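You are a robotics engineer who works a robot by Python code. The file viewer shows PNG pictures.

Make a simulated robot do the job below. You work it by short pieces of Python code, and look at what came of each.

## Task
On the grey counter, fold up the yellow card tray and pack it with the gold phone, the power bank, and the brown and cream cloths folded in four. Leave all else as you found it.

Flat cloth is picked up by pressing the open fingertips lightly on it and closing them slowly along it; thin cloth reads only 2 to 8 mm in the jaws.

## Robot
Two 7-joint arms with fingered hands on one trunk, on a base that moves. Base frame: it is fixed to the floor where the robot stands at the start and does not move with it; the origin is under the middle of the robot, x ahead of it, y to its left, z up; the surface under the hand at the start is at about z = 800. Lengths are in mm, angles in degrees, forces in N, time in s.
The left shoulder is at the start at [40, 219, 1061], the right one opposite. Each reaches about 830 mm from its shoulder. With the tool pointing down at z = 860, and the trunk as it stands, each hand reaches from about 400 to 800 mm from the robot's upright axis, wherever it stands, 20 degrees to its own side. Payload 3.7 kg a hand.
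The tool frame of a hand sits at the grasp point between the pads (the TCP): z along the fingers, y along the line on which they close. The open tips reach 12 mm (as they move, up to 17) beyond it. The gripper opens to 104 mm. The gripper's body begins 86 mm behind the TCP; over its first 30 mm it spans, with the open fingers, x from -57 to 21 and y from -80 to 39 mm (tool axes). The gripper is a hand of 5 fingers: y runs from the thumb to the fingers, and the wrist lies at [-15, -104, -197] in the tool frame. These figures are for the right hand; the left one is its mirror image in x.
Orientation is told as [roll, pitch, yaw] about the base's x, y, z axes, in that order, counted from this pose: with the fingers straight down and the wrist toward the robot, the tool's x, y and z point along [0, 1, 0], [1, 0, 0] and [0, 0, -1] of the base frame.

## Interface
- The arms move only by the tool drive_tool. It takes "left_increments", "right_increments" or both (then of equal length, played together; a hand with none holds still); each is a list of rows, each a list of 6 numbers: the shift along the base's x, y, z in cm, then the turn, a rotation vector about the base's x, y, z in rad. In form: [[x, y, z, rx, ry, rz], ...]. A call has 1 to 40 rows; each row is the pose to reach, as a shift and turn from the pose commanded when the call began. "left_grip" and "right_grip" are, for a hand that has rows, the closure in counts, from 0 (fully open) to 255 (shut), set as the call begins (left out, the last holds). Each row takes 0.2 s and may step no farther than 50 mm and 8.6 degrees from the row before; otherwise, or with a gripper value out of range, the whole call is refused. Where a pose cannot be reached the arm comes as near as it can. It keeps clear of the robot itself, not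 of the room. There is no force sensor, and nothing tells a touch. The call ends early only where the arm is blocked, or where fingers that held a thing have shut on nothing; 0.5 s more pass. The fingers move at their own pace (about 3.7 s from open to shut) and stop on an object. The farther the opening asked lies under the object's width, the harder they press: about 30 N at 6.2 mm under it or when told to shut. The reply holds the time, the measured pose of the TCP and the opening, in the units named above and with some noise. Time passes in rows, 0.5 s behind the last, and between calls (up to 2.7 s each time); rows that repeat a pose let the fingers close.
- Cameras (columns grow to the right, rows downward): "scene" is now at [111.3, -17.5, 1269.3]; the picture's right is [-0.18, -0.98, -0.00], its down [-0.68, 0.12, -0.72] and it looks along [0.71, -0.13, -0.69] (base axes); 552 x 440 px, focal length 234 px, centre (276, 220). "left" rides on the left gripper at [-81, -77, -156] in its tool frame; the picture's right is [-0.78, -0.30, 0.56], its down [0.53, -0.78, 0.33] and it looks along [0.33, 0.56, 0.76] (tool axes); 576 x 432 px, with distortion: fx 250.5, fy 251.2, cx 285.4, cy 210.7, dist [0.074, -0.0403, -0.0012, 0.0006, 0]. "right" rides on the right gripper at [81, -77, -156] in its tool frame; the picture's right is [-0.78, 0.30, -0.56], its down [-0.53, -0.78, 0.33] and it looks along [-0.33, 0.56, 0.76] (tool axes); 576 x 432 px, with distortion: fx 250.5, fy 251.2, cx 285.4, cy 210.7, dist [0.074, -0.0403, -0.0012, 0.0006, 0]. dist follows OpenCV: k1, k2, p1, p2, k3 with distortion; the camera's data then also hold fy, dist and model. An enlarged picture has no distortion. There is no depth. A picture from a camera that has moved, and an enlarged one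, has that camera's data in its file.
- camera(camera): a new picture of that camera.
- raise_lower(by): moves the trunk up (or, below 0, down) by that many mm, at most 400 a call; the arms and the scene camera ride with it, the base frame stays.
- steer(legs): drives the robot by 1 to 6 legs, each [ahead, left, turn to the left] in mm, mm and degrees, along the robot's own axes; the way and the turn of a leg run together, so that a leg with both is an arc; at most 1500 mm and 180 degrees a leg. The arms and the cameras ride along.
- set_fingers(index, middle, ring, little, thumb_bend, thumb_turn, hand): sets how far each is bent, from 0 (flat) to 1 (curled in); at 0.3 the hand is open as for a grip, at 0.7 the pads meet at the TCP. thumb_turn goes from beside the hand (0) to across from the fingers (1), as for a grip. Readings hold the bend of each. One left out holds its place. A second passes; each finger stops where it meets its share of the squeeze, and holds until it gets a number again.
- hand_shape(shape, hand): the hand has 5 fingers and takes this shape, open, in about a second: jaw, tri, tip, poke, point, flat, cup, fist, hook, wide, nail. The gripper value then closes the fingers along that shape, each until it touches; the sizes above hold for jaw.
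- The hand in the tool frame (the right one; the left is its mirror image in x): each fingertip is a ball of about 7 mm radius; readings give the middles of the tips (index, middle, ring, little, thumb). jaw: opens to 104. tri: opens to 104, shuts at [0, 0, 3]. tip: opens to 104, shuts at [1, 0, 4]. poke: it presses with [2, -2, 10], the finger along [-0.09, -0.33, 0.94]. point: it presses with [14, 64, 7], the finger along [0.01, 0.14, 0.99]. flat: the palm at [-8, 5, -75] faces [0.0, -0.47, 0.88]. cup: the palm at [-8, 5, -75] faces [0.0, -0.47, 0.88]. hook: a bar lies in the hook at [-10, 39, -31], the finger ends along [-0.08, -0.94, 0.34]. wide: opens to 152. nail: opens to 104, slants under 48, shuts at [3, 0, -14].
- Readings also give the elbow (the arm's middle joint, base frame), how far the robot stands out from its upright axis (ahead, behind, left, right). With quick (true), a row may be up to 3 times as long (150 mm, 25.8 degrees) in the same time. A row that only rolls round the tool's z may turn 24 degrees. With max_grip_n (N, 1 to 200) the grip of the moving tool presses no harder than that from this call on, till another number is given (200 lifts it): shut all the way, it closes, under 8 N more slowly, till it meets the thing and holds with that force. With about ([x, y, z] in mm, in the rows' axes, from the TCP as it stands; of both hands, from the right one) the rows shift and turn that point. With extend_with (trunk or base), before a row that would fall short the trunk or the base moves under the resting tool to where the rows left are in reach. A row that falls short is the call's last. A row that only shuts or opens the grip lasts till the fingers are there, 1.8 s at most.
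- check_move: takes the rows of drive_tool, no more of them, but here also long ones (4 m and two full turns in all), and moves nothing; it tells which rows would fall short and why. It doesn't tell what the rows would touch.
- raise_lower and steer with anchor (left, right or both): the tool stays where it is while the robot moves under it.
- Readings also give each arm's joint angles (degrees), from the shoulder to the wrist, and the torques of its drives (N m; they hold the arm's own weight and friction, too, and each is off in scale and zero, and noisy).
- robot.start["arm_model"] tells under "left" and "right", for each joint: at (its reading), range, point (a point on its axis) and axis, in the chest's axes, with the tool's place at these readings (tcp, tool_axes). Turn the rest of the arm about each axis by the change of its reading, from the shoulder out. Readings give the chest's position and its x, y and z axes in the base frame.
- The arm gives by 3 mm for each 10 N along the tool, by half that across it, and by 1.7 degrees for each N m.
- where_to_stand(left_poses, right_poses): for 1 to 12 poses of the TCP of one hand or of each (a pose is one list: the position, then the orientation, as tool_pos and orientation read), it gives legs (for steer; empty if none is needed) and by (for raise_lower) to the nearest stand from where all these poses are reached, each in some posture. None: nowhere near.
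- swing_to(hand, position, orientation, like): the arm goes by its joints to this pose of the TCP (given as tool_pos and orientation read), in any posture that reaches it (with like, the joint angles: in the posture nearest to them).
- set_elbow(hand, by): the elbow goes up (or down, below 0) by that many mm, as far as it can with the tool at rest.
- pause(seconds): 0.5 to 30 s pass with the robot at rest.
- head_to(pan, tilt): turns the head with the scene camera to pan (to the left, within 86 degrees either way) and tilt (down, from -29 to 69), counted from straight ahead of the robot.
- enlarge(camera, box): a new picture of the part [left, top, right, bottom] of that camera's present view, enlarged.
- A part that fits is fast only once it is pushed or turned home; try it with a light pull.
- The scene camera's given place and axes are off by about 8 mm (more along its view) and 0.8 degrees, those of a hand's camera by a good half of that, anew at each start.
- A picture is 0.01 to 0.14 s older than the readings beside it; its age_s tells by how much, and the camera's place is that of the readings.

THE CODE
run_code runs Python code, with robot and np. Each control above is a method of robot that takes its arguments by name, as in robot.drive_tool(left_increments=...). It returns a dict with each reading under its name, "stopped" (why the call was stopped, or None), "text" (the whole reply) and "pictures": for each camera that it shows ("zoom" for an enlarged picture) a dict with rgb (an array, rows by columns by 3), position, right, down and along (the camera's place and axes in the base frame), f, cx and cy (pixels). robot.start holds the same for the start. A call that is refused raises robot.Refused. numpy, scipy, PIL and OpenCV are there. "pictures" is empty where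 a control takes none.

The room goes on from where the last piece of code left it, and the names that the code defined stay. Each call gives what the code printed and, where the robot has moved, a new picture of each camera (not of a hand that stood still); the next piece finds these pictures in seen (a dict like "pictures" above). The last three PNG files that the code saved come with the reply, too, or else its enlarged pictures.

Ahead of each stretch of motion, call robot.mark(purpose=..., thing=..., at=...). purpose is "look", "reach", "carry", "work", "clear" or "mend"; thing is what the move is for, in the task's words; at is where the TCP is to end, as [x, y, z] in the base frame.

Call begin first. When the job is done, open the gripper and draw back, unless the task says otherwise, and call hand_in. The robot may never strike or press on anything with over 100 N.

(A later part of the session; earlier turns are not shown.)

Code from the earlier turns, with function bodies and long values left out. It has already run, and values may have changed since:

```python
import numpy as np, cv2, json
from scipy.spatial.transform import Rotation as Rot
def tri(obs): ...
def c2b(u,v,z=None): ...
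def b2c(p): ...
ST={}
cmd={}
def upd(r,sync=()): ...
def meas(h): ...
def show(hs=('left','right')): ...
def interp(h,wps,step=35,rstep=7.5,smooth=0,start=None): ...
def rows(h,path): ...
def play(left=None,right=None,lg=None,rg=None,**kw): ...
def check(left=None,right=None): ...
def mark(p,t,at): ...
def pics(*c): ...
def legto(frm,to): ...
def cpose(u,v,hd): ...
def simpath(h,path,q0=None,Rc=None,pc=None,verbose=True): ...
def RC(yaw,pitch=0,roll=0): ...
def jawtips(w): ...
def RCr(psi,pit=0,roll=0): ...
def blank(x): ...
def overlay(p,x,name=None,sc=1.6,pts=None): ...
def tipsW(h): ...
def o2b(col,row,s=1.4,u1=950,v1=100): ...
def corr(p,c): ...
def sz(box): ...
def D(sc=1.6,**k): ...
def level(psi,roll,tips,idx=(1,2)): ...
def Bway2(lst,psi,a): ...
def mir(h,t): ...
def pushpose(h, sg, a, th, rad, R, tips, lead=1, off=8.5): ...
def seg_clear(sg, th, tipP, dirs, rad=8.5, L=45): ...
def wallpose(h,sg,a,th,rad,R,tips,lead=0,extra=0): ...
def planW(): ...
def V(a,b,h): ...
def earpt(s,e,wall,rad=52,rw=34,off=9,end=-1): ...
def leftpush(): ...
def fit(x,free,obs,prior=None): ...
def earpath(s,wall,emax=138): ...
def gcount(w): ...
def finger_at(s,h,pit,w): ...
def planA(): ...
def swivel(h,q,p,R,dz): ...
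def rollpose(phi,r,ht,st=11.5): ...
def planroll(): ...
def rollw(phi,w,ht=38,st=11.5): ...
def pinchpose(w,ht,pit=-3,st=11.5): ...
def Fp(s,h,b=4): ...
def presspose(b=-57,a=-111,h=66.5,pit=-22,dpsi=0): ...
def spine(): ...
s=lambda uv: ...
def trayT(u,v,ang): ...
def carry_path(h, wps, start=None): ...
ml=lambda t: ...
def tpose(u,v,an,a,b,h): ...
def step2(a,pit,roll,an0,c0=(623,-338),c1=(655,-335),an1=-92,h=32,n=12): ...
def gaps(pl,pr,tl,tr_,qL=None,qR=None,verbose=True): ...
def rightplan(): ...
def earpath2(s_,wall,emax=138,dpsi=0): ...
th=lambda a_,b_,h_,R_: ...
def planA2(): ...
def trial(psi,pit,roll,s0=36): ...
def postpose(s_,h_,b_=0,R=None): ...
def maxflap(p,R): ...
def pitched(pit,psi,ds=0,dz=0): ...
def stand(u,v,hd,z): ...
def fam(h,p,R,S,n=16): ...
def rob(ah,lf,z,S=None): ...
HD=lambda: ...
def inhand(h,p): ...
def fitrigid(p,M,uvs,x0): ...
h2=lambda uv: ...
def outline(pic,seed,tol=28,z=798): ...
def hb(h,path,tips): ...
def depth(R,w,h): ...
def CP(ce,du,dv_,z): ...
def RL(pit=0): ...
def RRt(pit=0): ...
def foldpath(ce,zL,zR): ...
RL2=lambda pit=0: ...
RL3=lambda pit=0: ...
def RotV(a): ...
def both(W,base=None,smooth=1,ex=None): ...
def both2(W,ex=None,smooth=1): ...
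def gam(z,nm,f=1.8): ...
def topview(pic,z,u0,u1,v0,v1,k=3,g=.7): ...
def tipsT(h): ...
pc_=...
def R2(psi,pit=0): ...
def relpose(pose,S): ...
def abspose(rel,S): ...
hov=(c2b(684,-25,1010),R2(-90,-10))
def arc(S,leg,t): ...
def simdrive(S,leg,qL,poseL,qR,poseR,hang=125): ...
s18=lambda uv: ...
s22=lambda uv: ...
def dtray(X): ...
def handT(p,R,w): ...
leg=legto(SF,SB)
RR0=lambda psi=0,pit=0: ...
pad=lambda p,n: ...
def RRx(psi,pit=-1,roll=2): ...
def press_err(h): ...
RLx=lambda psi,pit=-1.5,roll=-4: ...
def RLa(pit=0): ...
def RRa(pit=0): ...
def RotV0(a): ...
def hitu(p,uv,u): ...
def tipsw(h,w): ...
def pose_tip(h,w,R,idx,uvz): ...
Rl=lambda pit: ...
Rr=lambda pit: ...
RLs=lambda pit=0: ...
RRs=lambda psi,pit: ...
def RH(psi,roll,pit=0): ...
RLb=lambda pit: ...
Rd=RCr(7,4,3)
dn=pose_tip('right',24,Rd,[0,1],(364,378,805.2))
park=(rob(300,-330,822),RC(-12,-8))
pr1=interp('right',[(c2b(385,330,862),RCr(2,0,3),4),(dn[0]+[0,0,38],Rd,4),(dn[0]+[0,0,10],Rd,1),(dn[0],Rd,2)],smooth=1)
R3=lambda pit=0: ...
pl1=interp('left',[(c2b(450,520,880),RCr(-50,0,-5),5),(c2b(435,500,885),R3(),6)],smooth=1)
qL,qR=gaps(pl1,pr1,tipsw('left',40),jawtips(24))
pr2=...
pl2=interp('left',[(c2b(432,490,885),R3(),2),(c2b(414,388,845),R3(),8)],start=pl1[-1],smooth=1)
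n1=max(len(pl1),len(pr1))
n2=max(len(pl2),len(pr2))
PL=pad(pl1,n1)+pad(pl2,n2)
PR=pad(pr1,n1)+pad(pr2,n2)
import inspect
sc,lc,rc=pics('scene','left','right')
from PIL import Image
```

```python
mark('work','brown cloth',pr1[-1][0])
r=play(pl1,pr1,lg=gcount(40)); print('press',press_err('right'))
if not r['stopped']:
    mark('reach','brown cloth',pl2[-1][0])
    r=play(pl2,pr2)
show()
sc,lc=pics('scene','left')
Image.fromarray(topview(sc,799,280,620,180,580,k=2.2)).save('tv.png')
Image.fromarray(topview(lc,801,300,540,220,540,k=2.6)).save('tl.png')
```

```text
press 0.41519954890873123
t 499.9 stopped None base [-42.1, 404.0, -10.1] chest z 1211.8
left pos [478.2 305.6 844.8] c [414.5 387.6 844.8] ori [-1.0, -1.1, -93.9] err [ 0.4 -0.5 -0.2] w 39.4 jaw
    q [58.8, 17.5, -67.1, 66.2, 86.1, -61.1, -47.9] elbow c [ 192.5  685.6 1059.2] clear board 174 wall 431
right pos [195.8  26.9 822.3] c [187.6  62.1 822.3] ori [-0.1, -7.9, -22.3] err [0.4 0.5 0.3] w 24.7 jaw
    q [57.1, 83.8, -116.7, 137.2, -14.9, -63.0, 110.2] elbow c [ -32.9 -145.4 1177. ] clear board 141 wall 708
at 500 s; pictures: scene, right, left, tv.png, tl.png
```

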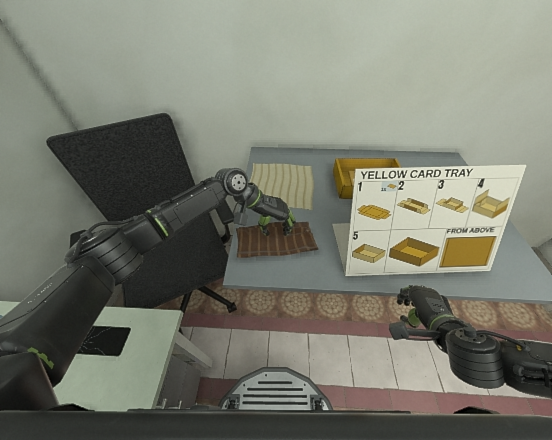

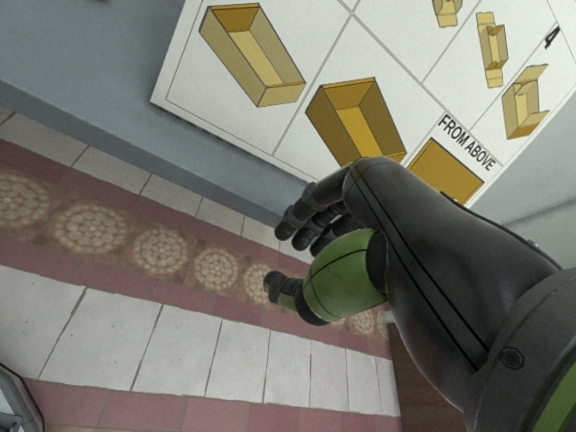

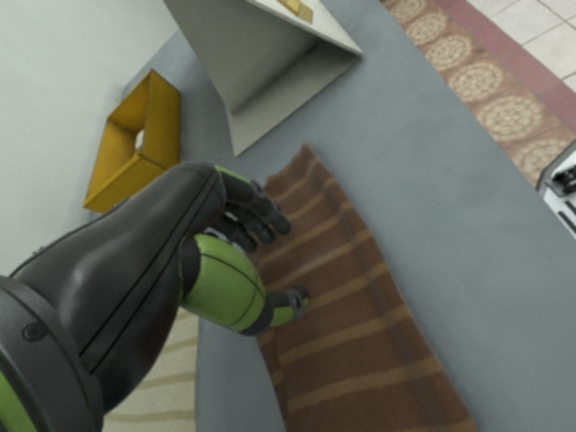

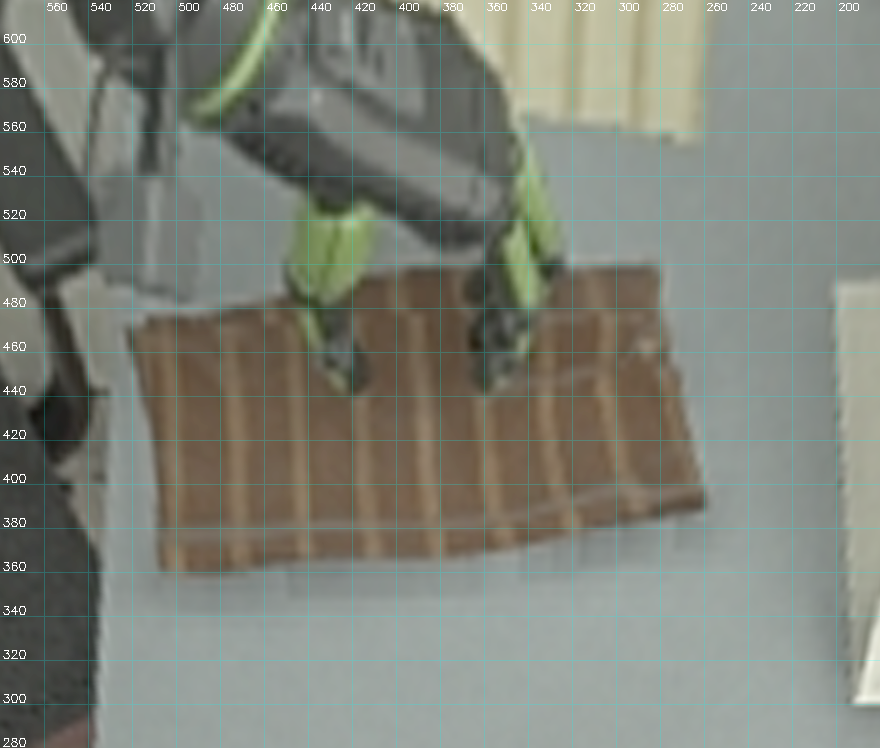

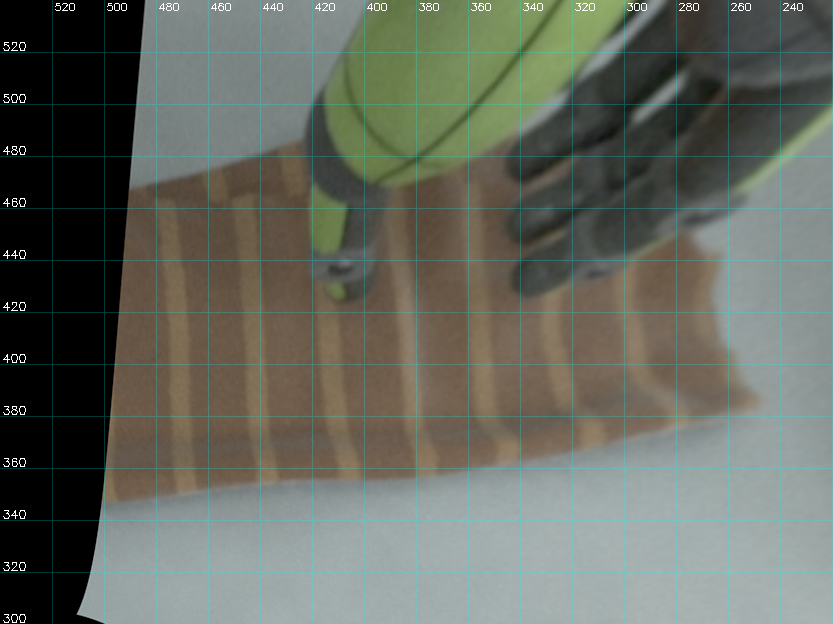

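```python
tgt=c2b(414,385.5,810.2)
mark('reach','brown cloth',tgt)
p=interp('left',[(c2b(414,385.5,818),R3(),2),(tgt,R3(),2)])
r=play(p); print('press',press_err('left'))
if not r['stopped']:
    mark('work','brown cloth',tgt)
    r=play([cmd['left']]*10,lg=255)
show(('left',))
print({k:v for k,v in ST.items() if 'left' in k and ('tip' in k or 'bend' in k or 'finger' in k)})
lc,=pics('left'); gam(lc,'lc.png',2)
```

```text
press 2.5
t 505.1 stopped None base [-42.1, 403.9, -10.1] chest z 1212.0
left pos [478.1 301.9 813.1] c [415.1 384.  813.1] ori [-0.9, -1.2, -93.8] err [ 0.8 -1.7  2.9] w 0.0 jaw
    q [56.3, 15.2, -67.1, 61.3, 85.7, -58.8, -52.1] elbow c [ 188.6  672.7 1047. ] clear board 176 wall 432
{'left_bend': [0.69, 0.71, 0.72, 0.72, 0.7, 1.0], 'left_fingertips': [[-5.1, 5.2, 4.7], [10.8, 4.0, 3.5], [27.7, -1.4, 0.1], [43.4, 0.8, -11.7], [1.5, -7.8, 4.3]]}
at 505 s; pictures: scene, left, lc.png
```

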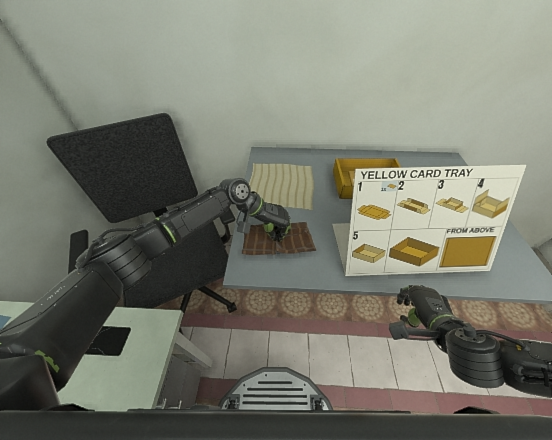

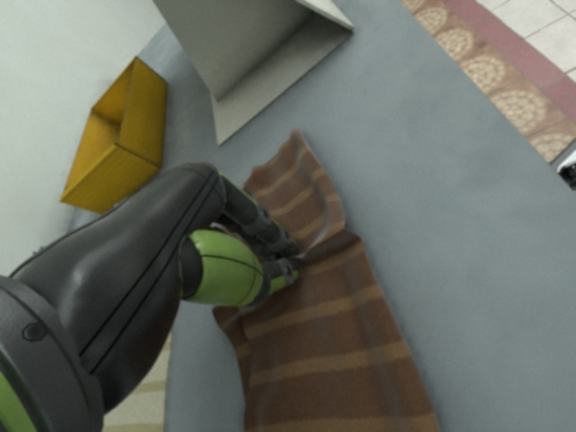

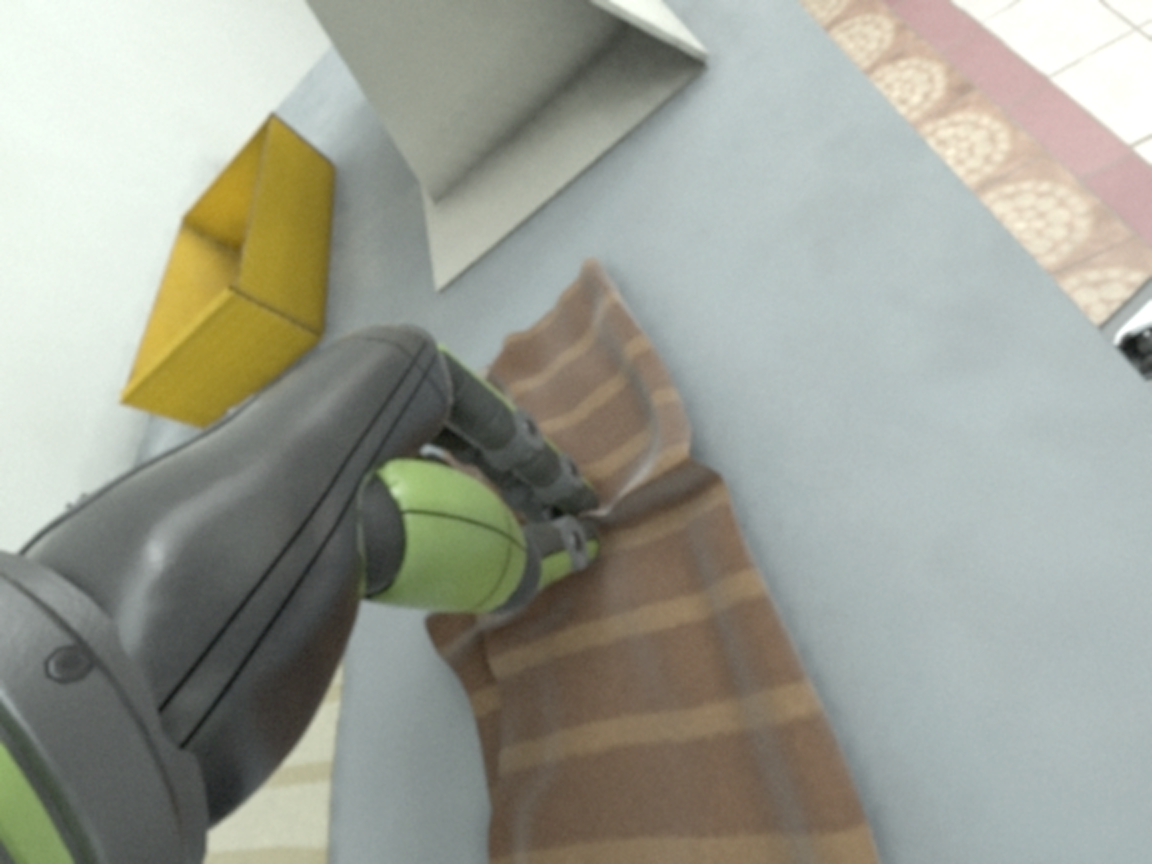

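```python
tgt=c2b(420,386,965)
mark('work','brown cloth',tgt)
p=interp('left',[(c2b(414,385.5,830),R3(),3),(c2b(414,385.5,930),R3(),6),(tgt,R3(),3)])
r=play(p); show(('left',))
z=robot.enlarge(camera='scene',box=[220,150,350,280])['pictures']['zoom']; gam(z,'z.png',1)
lc,rc=pics('left','right'); gam(lc,'lc.png',2)
```

```text
t 508.5 stopped None base [-42.1, 403.9, -10.1] chest z 1211.6
left pos [483.6 303.2 965.2] c [420.2 386.3 965.2] ori [-1.0, -1.2, -93.8] err [0.3 0.2 0.2] w 0.0 jaw
    q [69.7, 19.7, -64.9, 73.6, 89.7, -70.3, -37.8] elbow c [ 213.4  697.7 1114.1] clear board 165 wall 426
at 509 s; pictures: scene, left, z.png, lc.png
```

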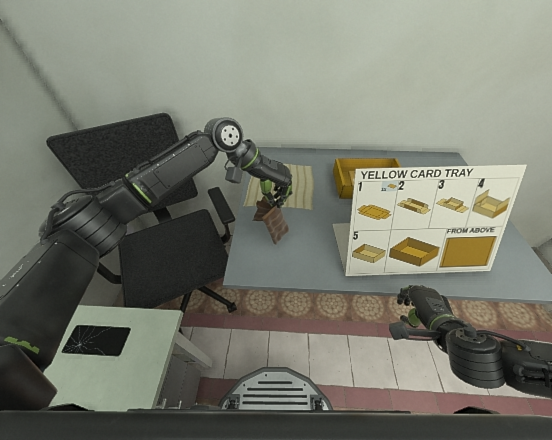

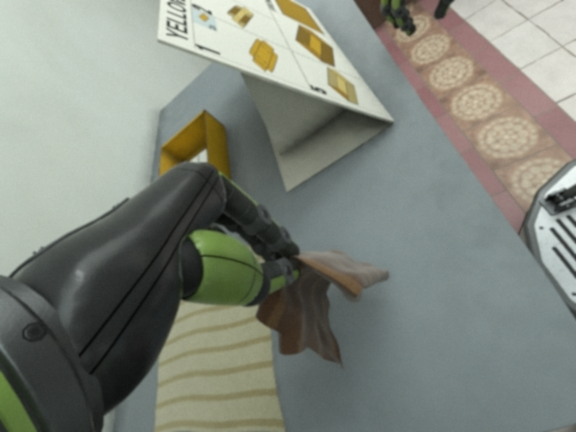

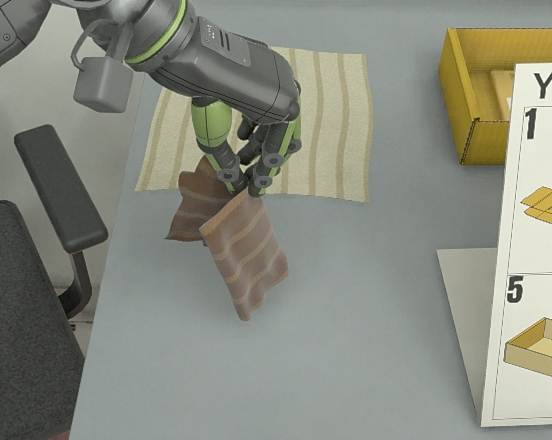

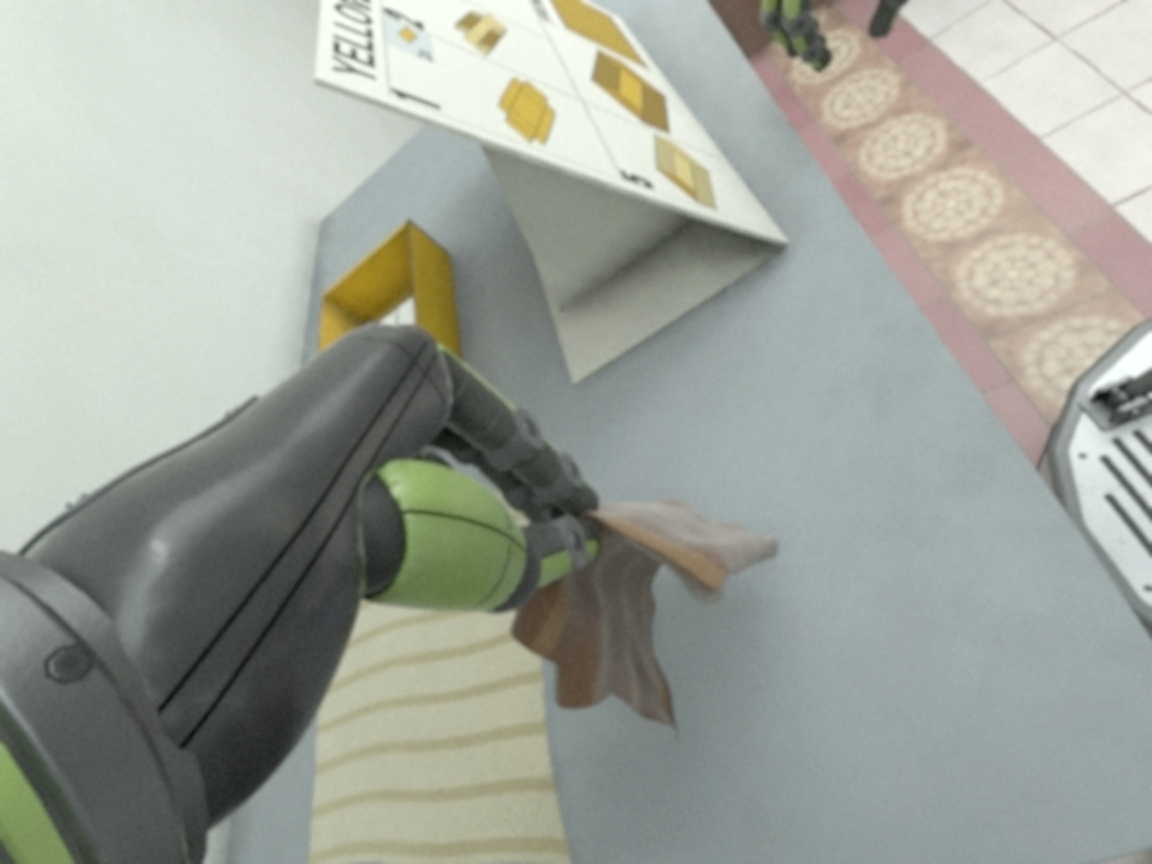

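```python
zs=robot.enlarge(camera='scene',box=[240,180,310,250])['pictures']['zoom']; gam(zs,'zs.png',2)
zl=robot.enlarge(camera='left',box=[235,220,415,385])['pictures']['zoom']; gam(zl,'zl.png',2)
print(zs['rgb'].shape,zl['rgb'].shape)
```

```text
(440, 552, 3) (435, 576, 3)
at 510 s; pictures: zs.png, zl.png
```

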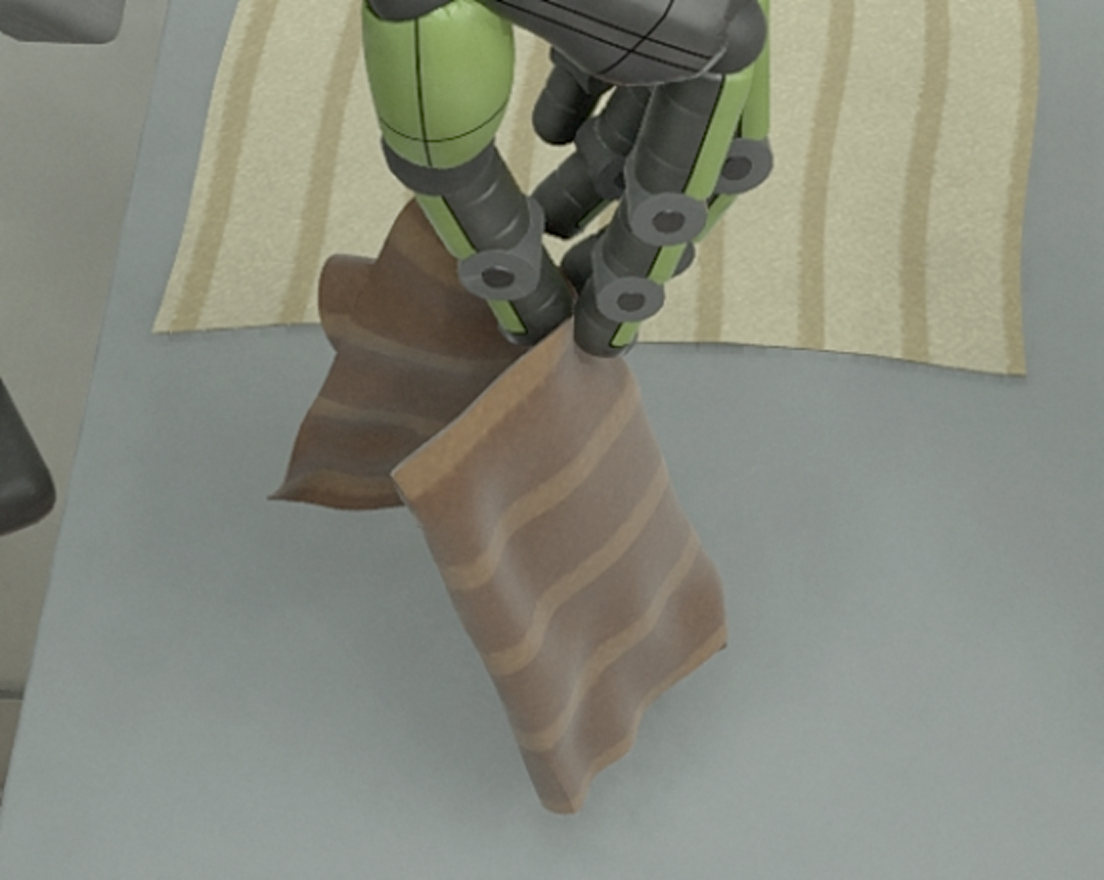

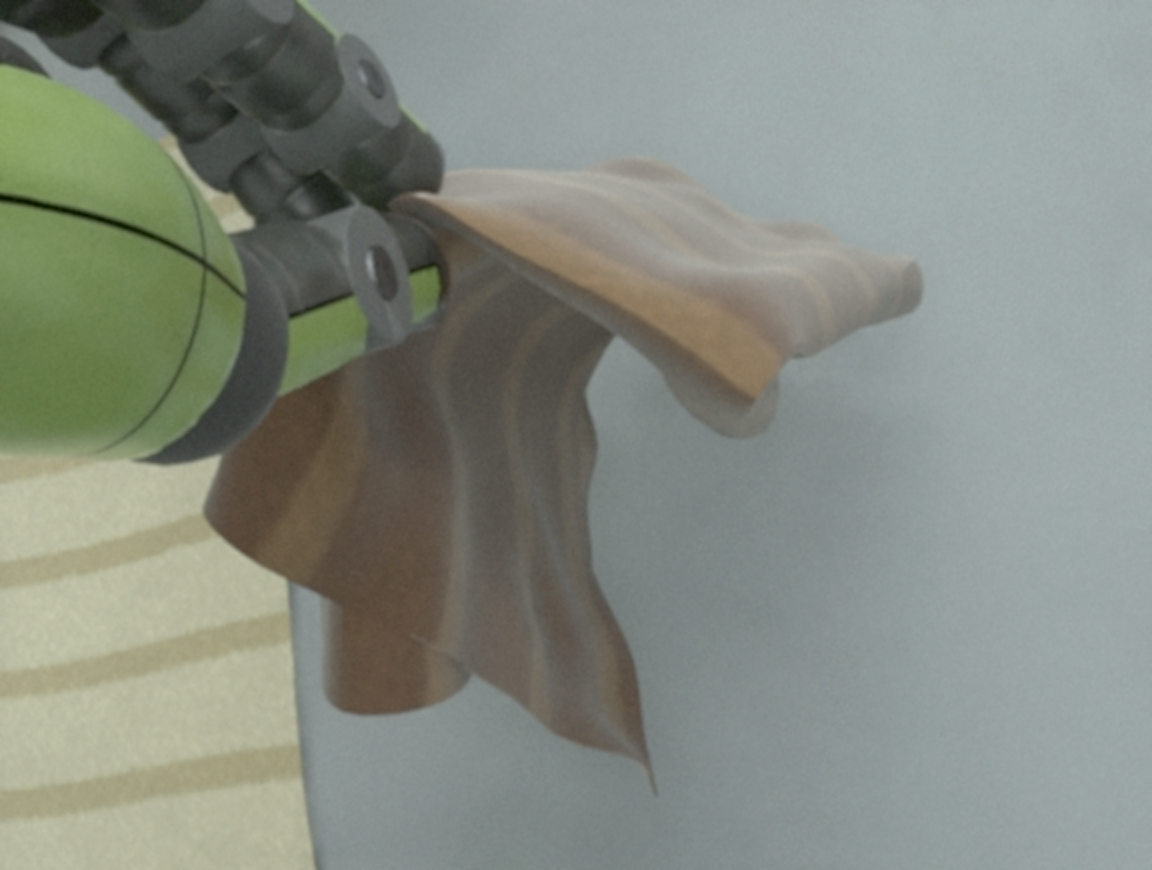

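```python
prs={'near top':((392,472),(755,400)),'near bot':((562,810),(918,280)),'far bot':((268,497),(656,795)),'far top':((412,202),(205,512)),'far2':((322,275),(365,712)),'apex bot':((724,640),(635,162))}
for k,(a,b) in prs.items():
    X,res=tri([(zs,np.array(a)/2),(zl,np.array(b)/2)]); print(k,b2c(X).round(),(b2c(X)-b2c(meas('left')[0])).round(),res)
```

```text
near top [379. 424. 959.] [-41.  38.  -6.] [0.9 0.9]
near bot [374. 390. 844.] [ -46.    4. -121.] [1.3 1.3]
far bot [438. 460. 881.] [ 18.  74. -84.] [1.6 1.6]
far top [447. 420. 972.] [27. 34.  7.] [2. 2.]
far2 [449. 443. 944.] [ 29.  57. -21.] [1. 1.]
apex bot [417. 351. 854.] [  -3.  -35. -111.] [0.4 0.4]
at 510 s; pictures: none, as the robot has not moved
```

```python
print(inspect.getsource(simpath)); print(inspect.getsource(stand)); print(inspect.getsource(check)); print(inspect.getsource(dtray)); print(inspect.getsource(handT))
SB=stand(); SF=cpose(62,278,-46); print(SB,SF)
hov=(c2b(684,-25,1010),R2(-90,-10))
car=abspose(relpose(hov,SF),SB); print(b2c(car[0]),Rot.from_matrix(car[1]@cmd['left'][1].T).as_rotvec(degrees=True))
leg=legto(SB,SF); print(leg)
pc_=interp('left',[car],step=30,rstep=5)
print(len(pc_)); print(robot.check_move(left_increments=rows('left',pc_))['text'][:500])
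```

```text
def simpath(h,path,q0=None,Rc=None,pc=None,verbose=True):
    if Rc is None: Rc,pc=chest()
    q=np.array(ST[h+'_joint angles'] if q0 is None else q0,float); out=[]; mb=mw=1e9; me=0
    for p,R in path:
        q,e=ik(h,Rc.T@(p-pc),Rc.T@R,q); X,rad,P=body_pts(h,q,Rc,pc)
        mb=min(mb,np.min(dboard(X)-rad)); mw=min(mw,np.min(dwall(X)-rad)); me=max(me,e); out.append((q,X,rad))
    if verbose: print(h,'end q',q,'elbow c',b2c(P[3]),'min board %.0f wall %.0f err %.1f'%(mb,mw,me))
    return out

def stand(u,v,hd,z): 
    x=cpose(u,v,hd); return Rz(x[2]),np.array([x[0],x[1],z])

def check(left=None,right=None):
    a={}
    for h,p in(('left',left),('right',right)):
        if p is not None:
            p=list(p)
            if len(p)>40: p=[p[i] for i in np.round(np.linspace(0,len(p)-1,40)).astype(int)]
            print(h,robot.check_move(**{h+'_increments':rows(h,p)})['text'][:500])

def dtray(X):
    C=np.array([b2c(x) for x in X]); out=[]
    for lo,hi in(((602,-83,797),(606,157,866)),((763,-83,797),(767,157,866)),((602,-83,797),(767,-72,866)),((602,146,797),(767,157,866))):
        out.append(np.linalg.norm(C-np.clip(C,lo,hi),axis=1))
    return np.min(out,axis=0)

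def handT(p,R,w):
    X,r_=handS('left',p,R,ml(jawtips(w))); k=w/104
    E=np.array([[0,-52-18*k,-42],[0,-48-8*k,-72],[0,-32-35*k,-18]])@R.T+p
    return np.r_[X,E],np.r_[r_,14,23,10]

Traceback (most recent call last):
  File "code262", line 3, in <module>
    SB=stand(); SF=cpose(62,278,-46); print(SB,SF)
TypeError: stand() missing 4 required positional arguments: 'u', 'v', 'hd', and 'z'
at 510 s; pictures: none, as the robot has not moved
```

```python
print(SB,SF)
SB=np.array(ST['robot x, y, heading'],float); SF=cpose(62,278,-46); print(SB,SF)
hov=(c2b(684,-25,1010),R2(-90,-10))
car=abspose(relpose(hov,SF),SB); print(b2c(car[0]),Rot.from_matrix(car[1]@cmd['left'][1].T).as_rotvec(degrees=True))
leg=legto(SB,SF); print(leg)
pc_=interp('left',[car],step=30,rstep=5)
print(len(pc_)); check(left=pc_)
o=simpath('left',pc_)
simdrive(SB,leg,o[-1][0],car,np.array(ST['right_joint angles']),cmd['right'])
```

```text
[np.float64(-42.36693047890157), np.float64(402.45998956641137), -10.5] [112.3, 261.0, -56.0]
[-42.1 403.9 -10.1] [np.float64(111.62328035578217), np.float64(262.04626172226625), -56.5]
[ 533.4  630.9 1010. ] [-9.9 -1.3 39.7]
[212.11289906472317, -35.11657714011949, -46.4]
10
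left every row is in reach
left fingertips at the last pose, as now bent (base frame): [[639.0, 515.0, 1006.0], [651.0, 526.0, 1006.0], [662.0, 540.0, 1009.0], [675.0, 550.0, 1020.0], [636.0, 529.0, 1004.0]]
left end q [ 68.9  40.3 -53.6  62.8  91.7 -60.9 -32.8] elbow c [ 164.4  799.7 1132.4] min board 191 wall 340 err 0.0
[-115.  389.] 0 left [533.0, 631.0, 1010.0] 388 307 right [187.0, 62.0, 822.0] 76 673
[-89. 384.] -5 left [581.0, 559.0, 1010.0] 337 259 right [179.0, 27.0, 822.0] 86 681
[-63. 376.] -11 left [621.0, 482.0, 1010.0] 289 219 right [167.0, -6.0, 822.0] 100 694
[-38. 365.] -17 left [652.0, 402.0, 1010.0] 247 188 right [152.0, -38.0, 822.0] 117 710
[-15. 352.] -23 left [676.0, 318.0, 1010.0] 214 164 right [134.0, -69.0, 822.0] 138 730
[  7. 336.] -29 left [691.0, 233.0, 1010.0] 177 149 right [112.0, -97.0, 822.0] 162 753
[ 27. 319.] -34 left [697.0, 147.0, 1010.0] 158 143 right [88.0, -123.0, 822.0] 190 779
[ 46. 299.] -40 left [695.0, 61.0, 1010.0] 158 139 right [62.0, -146.0, 822.0] 220 807
[ 62. 278.] -46 left [684.0, -25.0, 1010.0] 139 136 right [33.0, -167.0, 822.0] 252 823
at 510 s; pictures: scene
```

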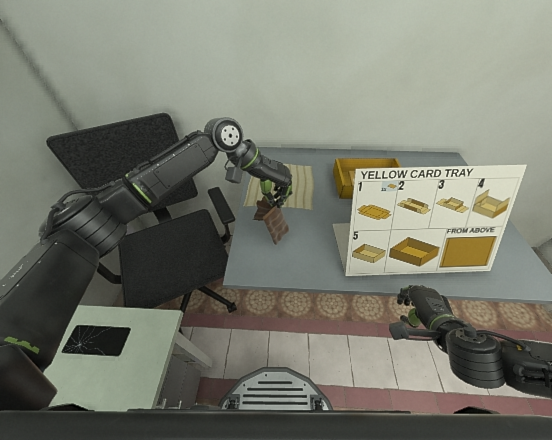

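```python
mark('carry','brown cloth',hov[0])
pc_=interp('left',[(cmd['left'][0]+(car[0]-cmd['left'][0])*.06,None),car],step=28,rstep=5,smooth=2)
r=play(pc_)
if not r['stopped']:
    r=upd(robot.steer(legs=[leg]),('left','right'))
show()
lc,sc=pics('left','scene'); gam(lc,'lc.png',2)
z=robot.enlarge(camera='scene',box=[130,90,330,250])['pictures']['zoom']; gam(z,'z.png',2)
```

```text
t 515.9 stopped None base [111.9, 261.6, -56.0] chest z 1212.1
left pos [ 674.  -145.8 1009.9] c [ 689.3  -20.5 1009.9] ori [-2.5, -11.0, -99.9] err [0. 0. 0.] w 0.0 jaw
    q [68.2, 40.3, -52.3, 63.6, 90.7, -61.3, -32.2] elbow c [ 554.   363.9 1130. ] clear board 138 wall 139
right pos [   9.5 -171.1  822.2] c [  40.5 -166.5  822.2] ori [-0.1, -7.9, -68.2] err [0. 0. 0.] w 24.7 jaw
    q [57.1, 83.8, -116.8, 137.1, -15.0, -62.9, 110.3] elbow c [-262.7 -152.4 1177. ] clear board 271 wall 819
at 517 s; pictures: scene, right, left, lc.png, z.png
```

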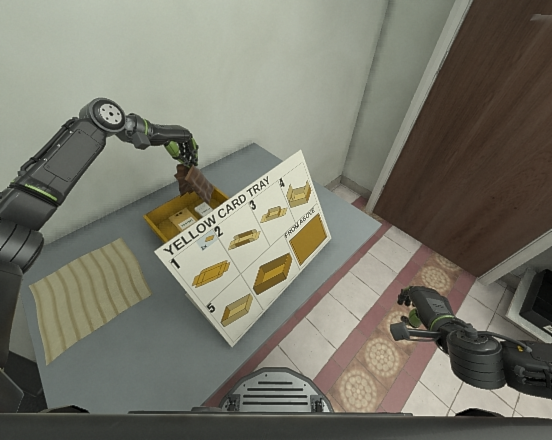

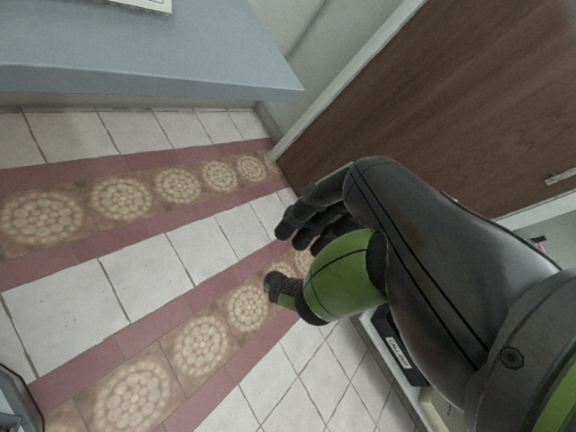

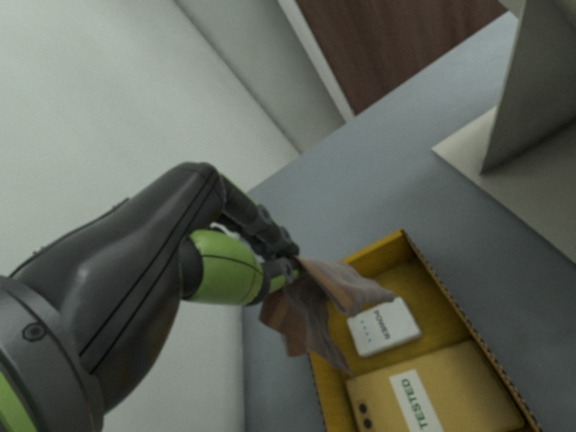

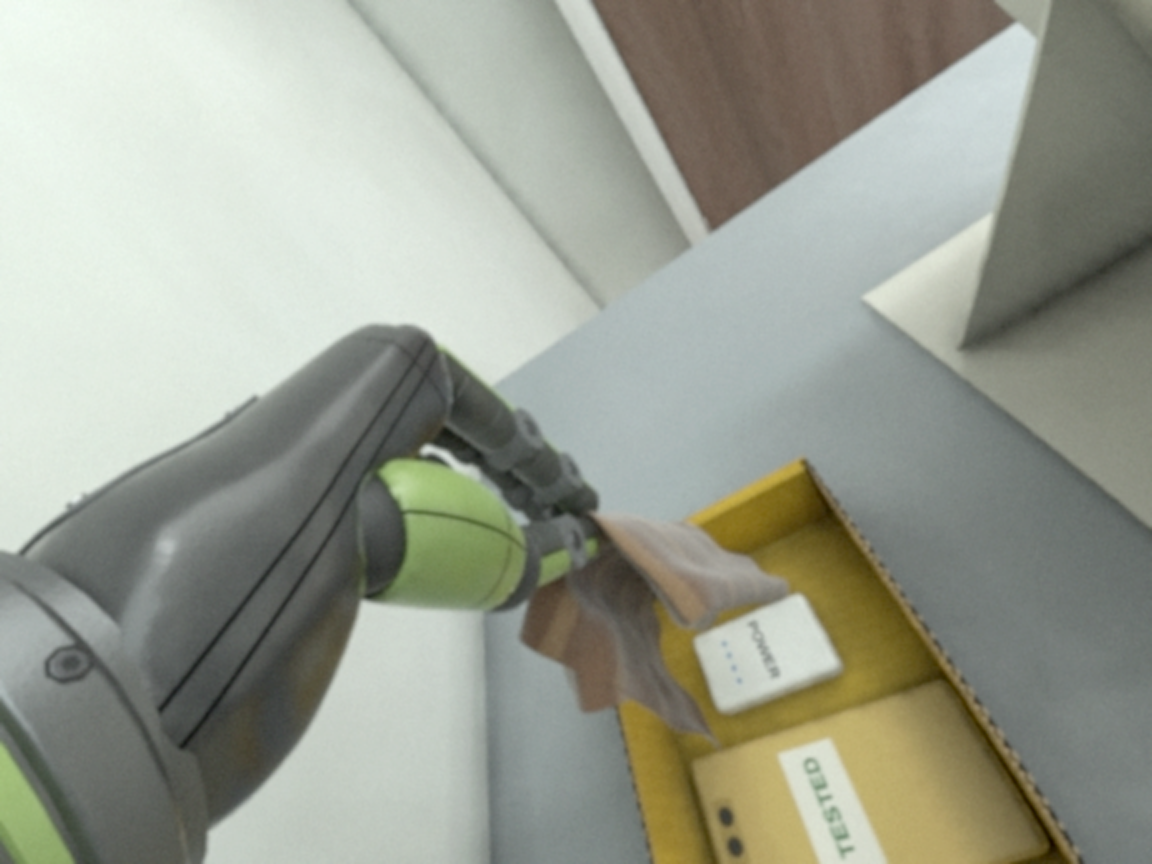

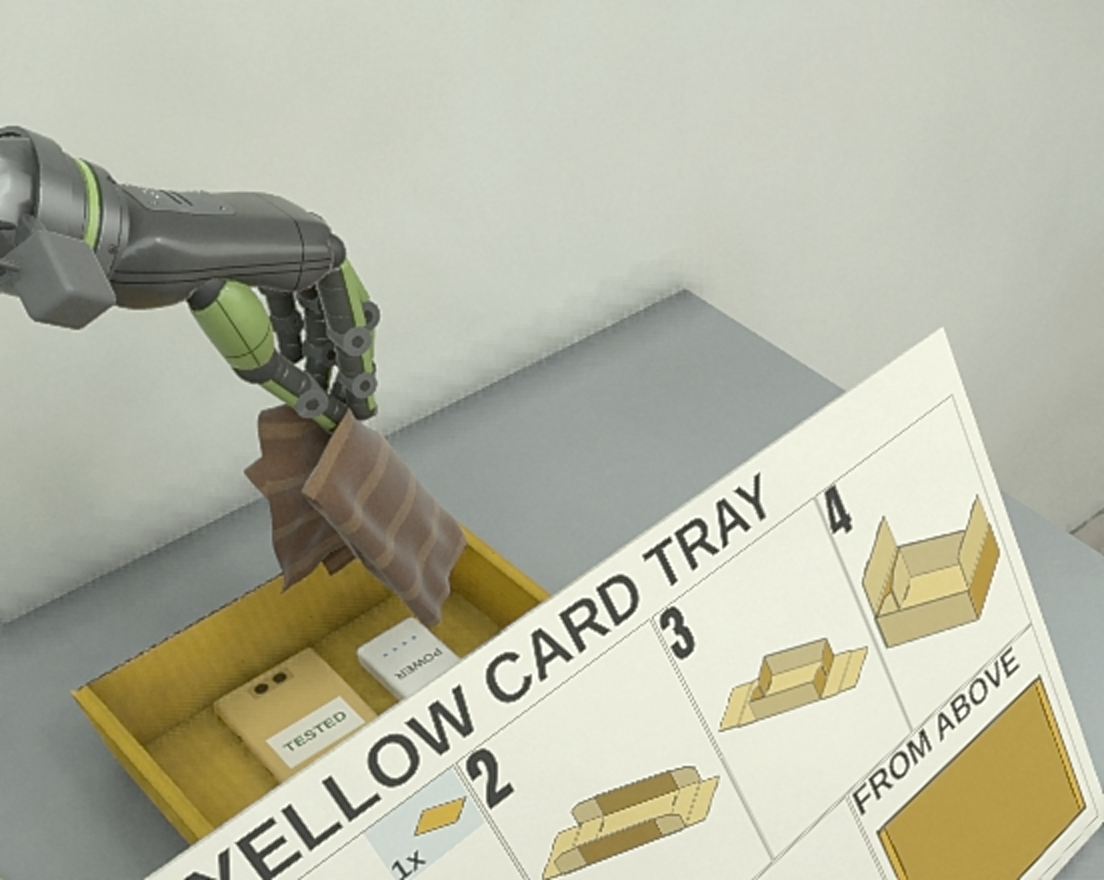

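```python
zs=robot.enlarge(camera='scene',box=[160,152,232,212])['pictures']['zoom']; gam(zs,'zs.png',2)
zl=robot.enlarge(camera='left',box=[235,220,425,395])['pictures']['zoom']; gam(zl,'zl.png',2)
Image.fromarray(topview(lc,864,570,800,-110,110,k=3.5)).save('tl.png')
```

```text
at 518 s; pictures: zs.png, zl.png, tl.png
```

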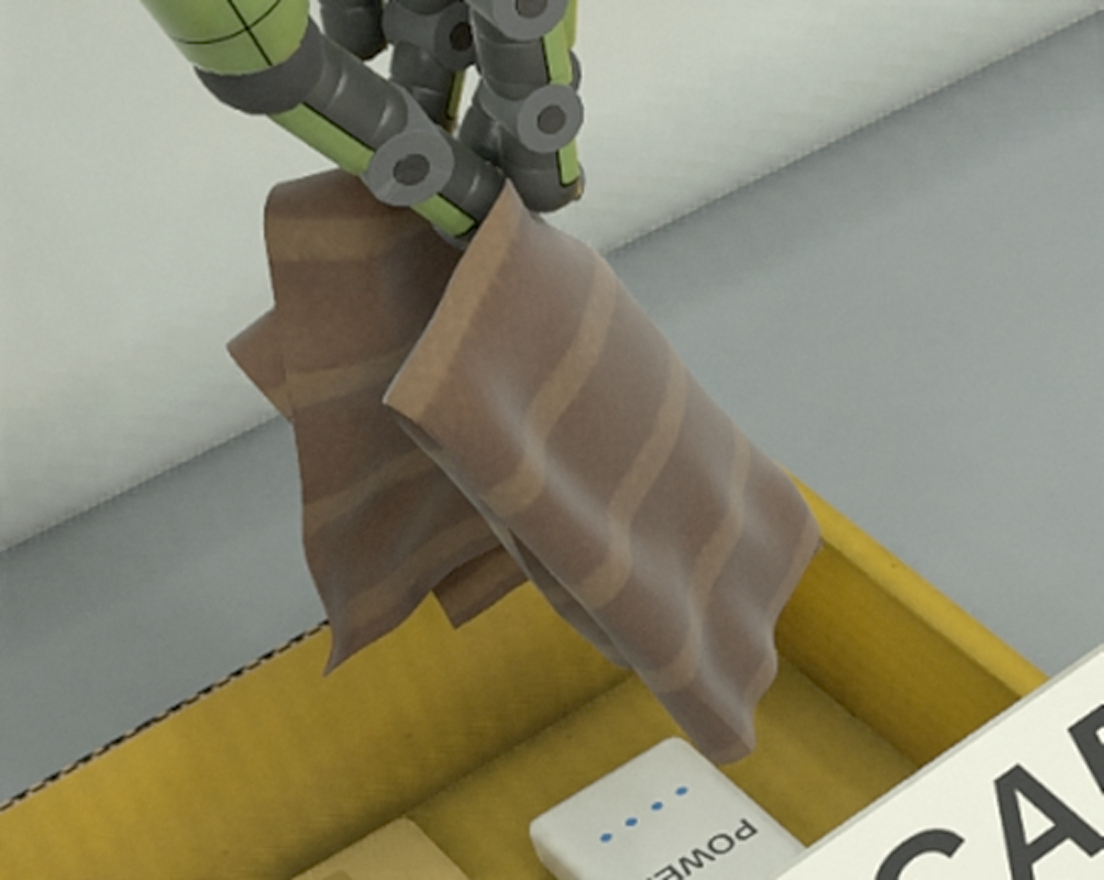

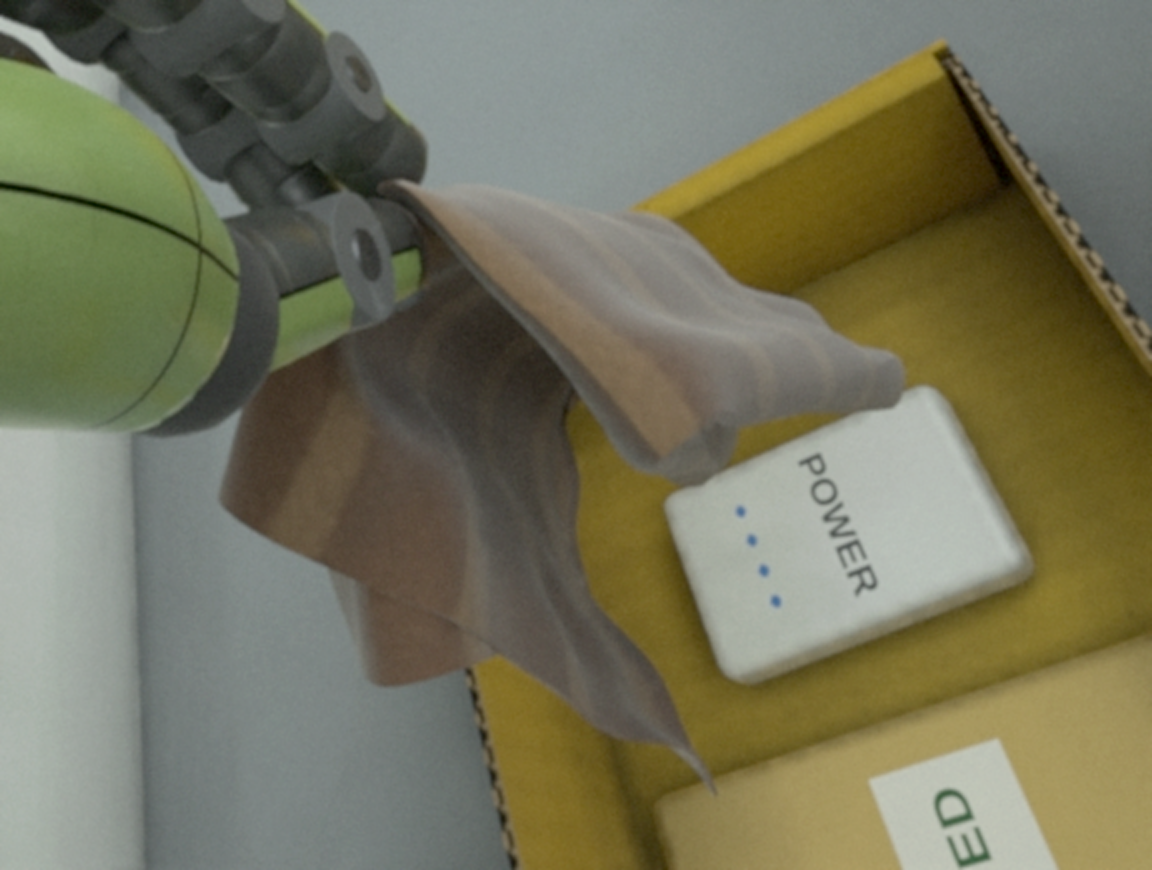

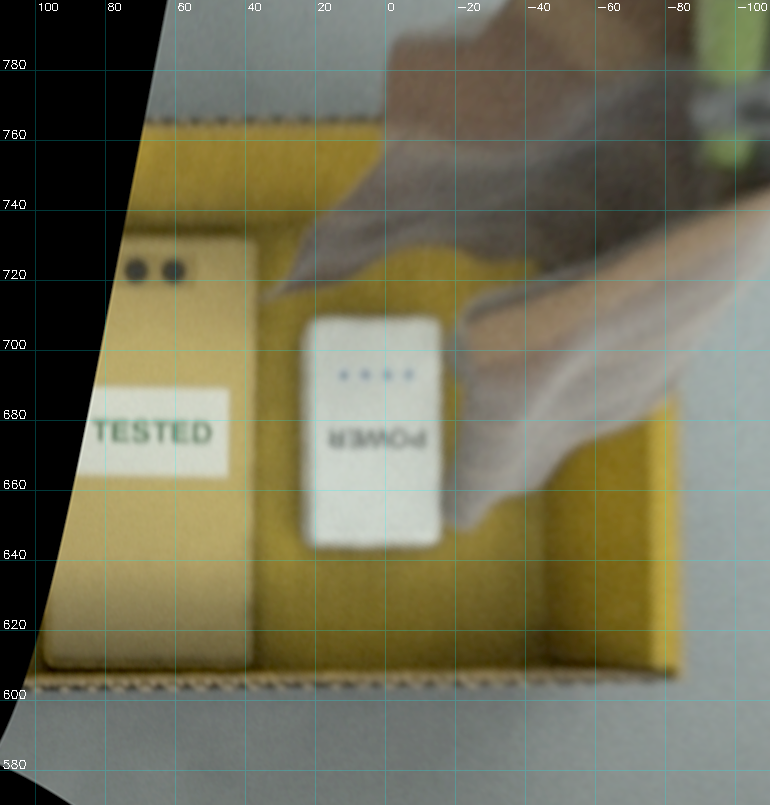

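```python
prs={'near top':((387,400),(662,462)),'near bot':((740,760),(900,385)),'far bot':((326,673),(715,793)),'far top':((268,205),(222,497)),'far2':((228,346),(378,686)),'apex bot':((818,535),(665,218))}
for k,(a,b) in prs.items():
    X,res=tri([(zs,np.array(a)/2),(zl,np.array(b)/2)]); print(k,b2c(X).round(),(b2c(X)-b2c(meas('left')[0])).round(),res)
```

```text
near top [665.  22. 991.] [-24.  42. -19.] [3.1 3.1]
near bot [649. -16. 878.] [ -40.    5. -132.] [3.6 3.6]
far bot [700.  43. 911.] [ 11.  63. -99.] [3.7 3.7]
far top [732.   4. 993.] [ 43.  25. -17.] [0.1 0.1]
far2 [721.  29. 976.] [ 31.  49. -34.] [3.3 3.3]
apex bot [676. -62. 895.] [ -13.  -41. -115.] [3. 3.]
at 518 s; pictures: none, as the robot has not moved
```

```python
print([j['range'] for j in robot.start['arm_model']['left']['joints']] if 'joints' in robot.start['arm_model']['left'] else robot.start['arm_model']['left'])
U=682
for pit in (10,20,30):
    wp=[(c2b(U,120,1012),R2(-90,pit*.5)),(c2b(U,215,995),R2(-90,pit)),(c2b(U,205,955),R2(-90,pit)),(c2b(U,165,920),None),(c2b(U,110,895),None),(c2b(U,60,870),None),(c2b(U,12,838),None)]
    p=interp('left',wp,step=25,rstep=5)
    print('pit',pit); check(left=p); o=simpath('left',p)
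    print([int(x[0][5]) for x in o],[int(x[0][6]) for x in o])
```

```text
{'at': [78.71, 25.31, -55.73, 91.78, 47.31, -97.63, 50.26], 'range': [[-66.0, 170.0], [-23.0, 147.0], [-147.0, 147.0], [2.0, 144.0], [-164.0, 164.0], [-115.0, 115.0], [-172.0, 172.0]], 'point': [[37.9, 151.6, 0.5], [37.9, 220.1, 0.5], [122.3, 260.8, -16.3], [328.3, 340.8, -45.6], [386.4, 277.7, -2.9], [471.6, 126.4, 94.6], [504.8, 126.5, 50.8]], 'axis': [[0.0, -1.0, 0.0009], [0.1939, 0.0009, 0.981], [-0.8869, -0.4273, 0.1757], [0.0759, -0.5098, -0.8569], [-0.4281, 0.7595, -0.4898], [-0.6105, -0.6426, -0.463], [-0.6037, -0.0009, 0.7972]], 'slides': [False, False, False, False, False, False, False], 'tcp': [576.6, 111.5, -102.3], 'tool_axes': [[-0.004, 1.0, -0.0019], [1.0, 0.004, 0.0024], [0.0024, -0.0019, -1.0]]}
pit 10
left every row is in reach
left fingertips at the last pose, as now bent (base frame): [[667.0, -115.0, 832.0], [683.0, -117.0, 833.0], [701.0, -116.0, 837.0], [716.0, -123.0, 848.0], [676.0, -104.0, 835.0]]
left end q [ 63.1  30.  -62.   45.1  83.2 -61.5 -38.3] elbow c [ 531.2  316.5 1092.5] min board 86 wall 140 err 0.0
[-63, -65, -68, -70, -72, -75, -75, -75, -75, -75, -73, -70, -69, -68, -67, -67, -66, -66, -65, -65, -64, -63, -62, -61] [-30, -29, -28, -27, -27, -26, -27, -28, -29, -31, -31, -32, -31, -31, -31, -31, -30, -30, -31, -31, -32, -33, -35, -38]
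pit 20
left every row is in reach
left fingertips at the last pose, as now bent (base frame): [[668.0, -114.0, 832.0], [684.0, -116.0, 832.0], [701.0, -116.0, 837.0], [715.0, -124.0, 847.0], [676.0, -104.0, 837.0]]
left end q [ 68.6  21.7 -65.7  31.8  79.3 -68.4 -38.9] elbow c [ 519.   267.4 1110. ] min board 53 wall 140 err 0.0
[-64, -67, -70, -73, -76, -79, -81, -82, -84, -85, -82, -80, -79, -78, -76, -76, -75, -75, -74, -73, -72, -71, -69, -68] [-30, -28, -27, -26, -25, -25, -25, -25, -26, -27, -27, -27, -27, -27, -27, -27, -27, -27, -28, -29, -30, -32, -34, -38]
pit 30
left left hand would fall short: row 24 (row 24: the arm is stretched; short by 12.0 mm and 0.0 degrees; the last pose is in reach with the trunk moved by -50.0 mm; with extend_with the robot looks for a place from which the rows are in reach)
left fingertips at the last pose, as now bent (base frame): [[668.0, -113.0, 831.0], [684.0, -115.0, 832.0], [701.0, -116.0, 837.0], [715.0, -126.0, 846.0], [676.0, -103.0, 838.0]]
left end q [ 72.7  14.1 -72.6  20.1  78.6 -73.3 -39.3] elbow c [ 500.5  226.6 1125.2] min board 29 wall 140 err 11.8
[-65, -68, -72, -76, -80, -83, -86, -89, -91, -93, -91, -88, -87, -86, -85, -84, -83, -82, -81, -80, -79, -77, -75, -73] [-30, -28, -26, -25, -24, -24, -24, -24, -24, -24, -24, -25, -24, -24, -25, -25, -25, -26, -27, -29, -31, -34, -40, -39]
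at 518 s; pictures: scene
```

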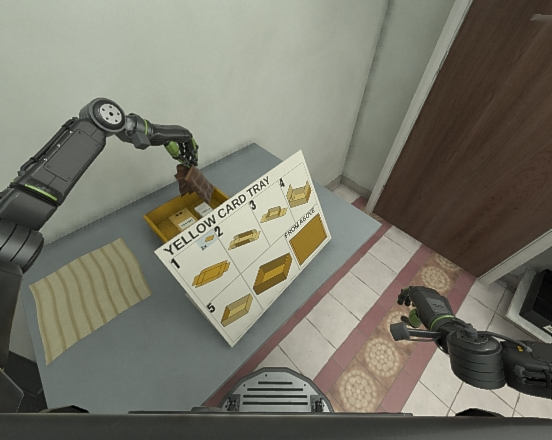

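```python
U=682
wp=[(c2b(U,110,1014),R2(-90,12)),(c2b(U,195,1008),R2(-90,26)),(c2b(U,208,972),R2(-90,30))]
mark('carry','brown cloth',wp[-1][0])
p=interp('left',wp,step=24,rstep=5,smooth=2)
r=play(p); show(('left',))
zs=robot.enlarge(camera='scene',box=[70,150,210,262])['pictures']['zoom']; gam(zs,'zs.png',2)
zl=robot.enlarge(camera='left',box=[200,150,450,395])['pictures']['zoom']; gam(zl,'zl.png',2)
```

```text
t 520.6 stopped None base [111.9, 261.6, -56.0] chest z 1212.1
left pos [708.7  80.7 972.4] c [682.1 208.5 972.4] ori [-2.6, 28.9, -100.5] err [0.2 0.5 0.4] w 0.0 jaw
    q [70.8, 58.4, -63.7, 79.2, 83.8, -91.1, -24.8] elbow c [ 556.7  458.1 1161. ] clear board 157 wall 145
at 521 s; pictures: scene, left, zs.png, zl.png
```

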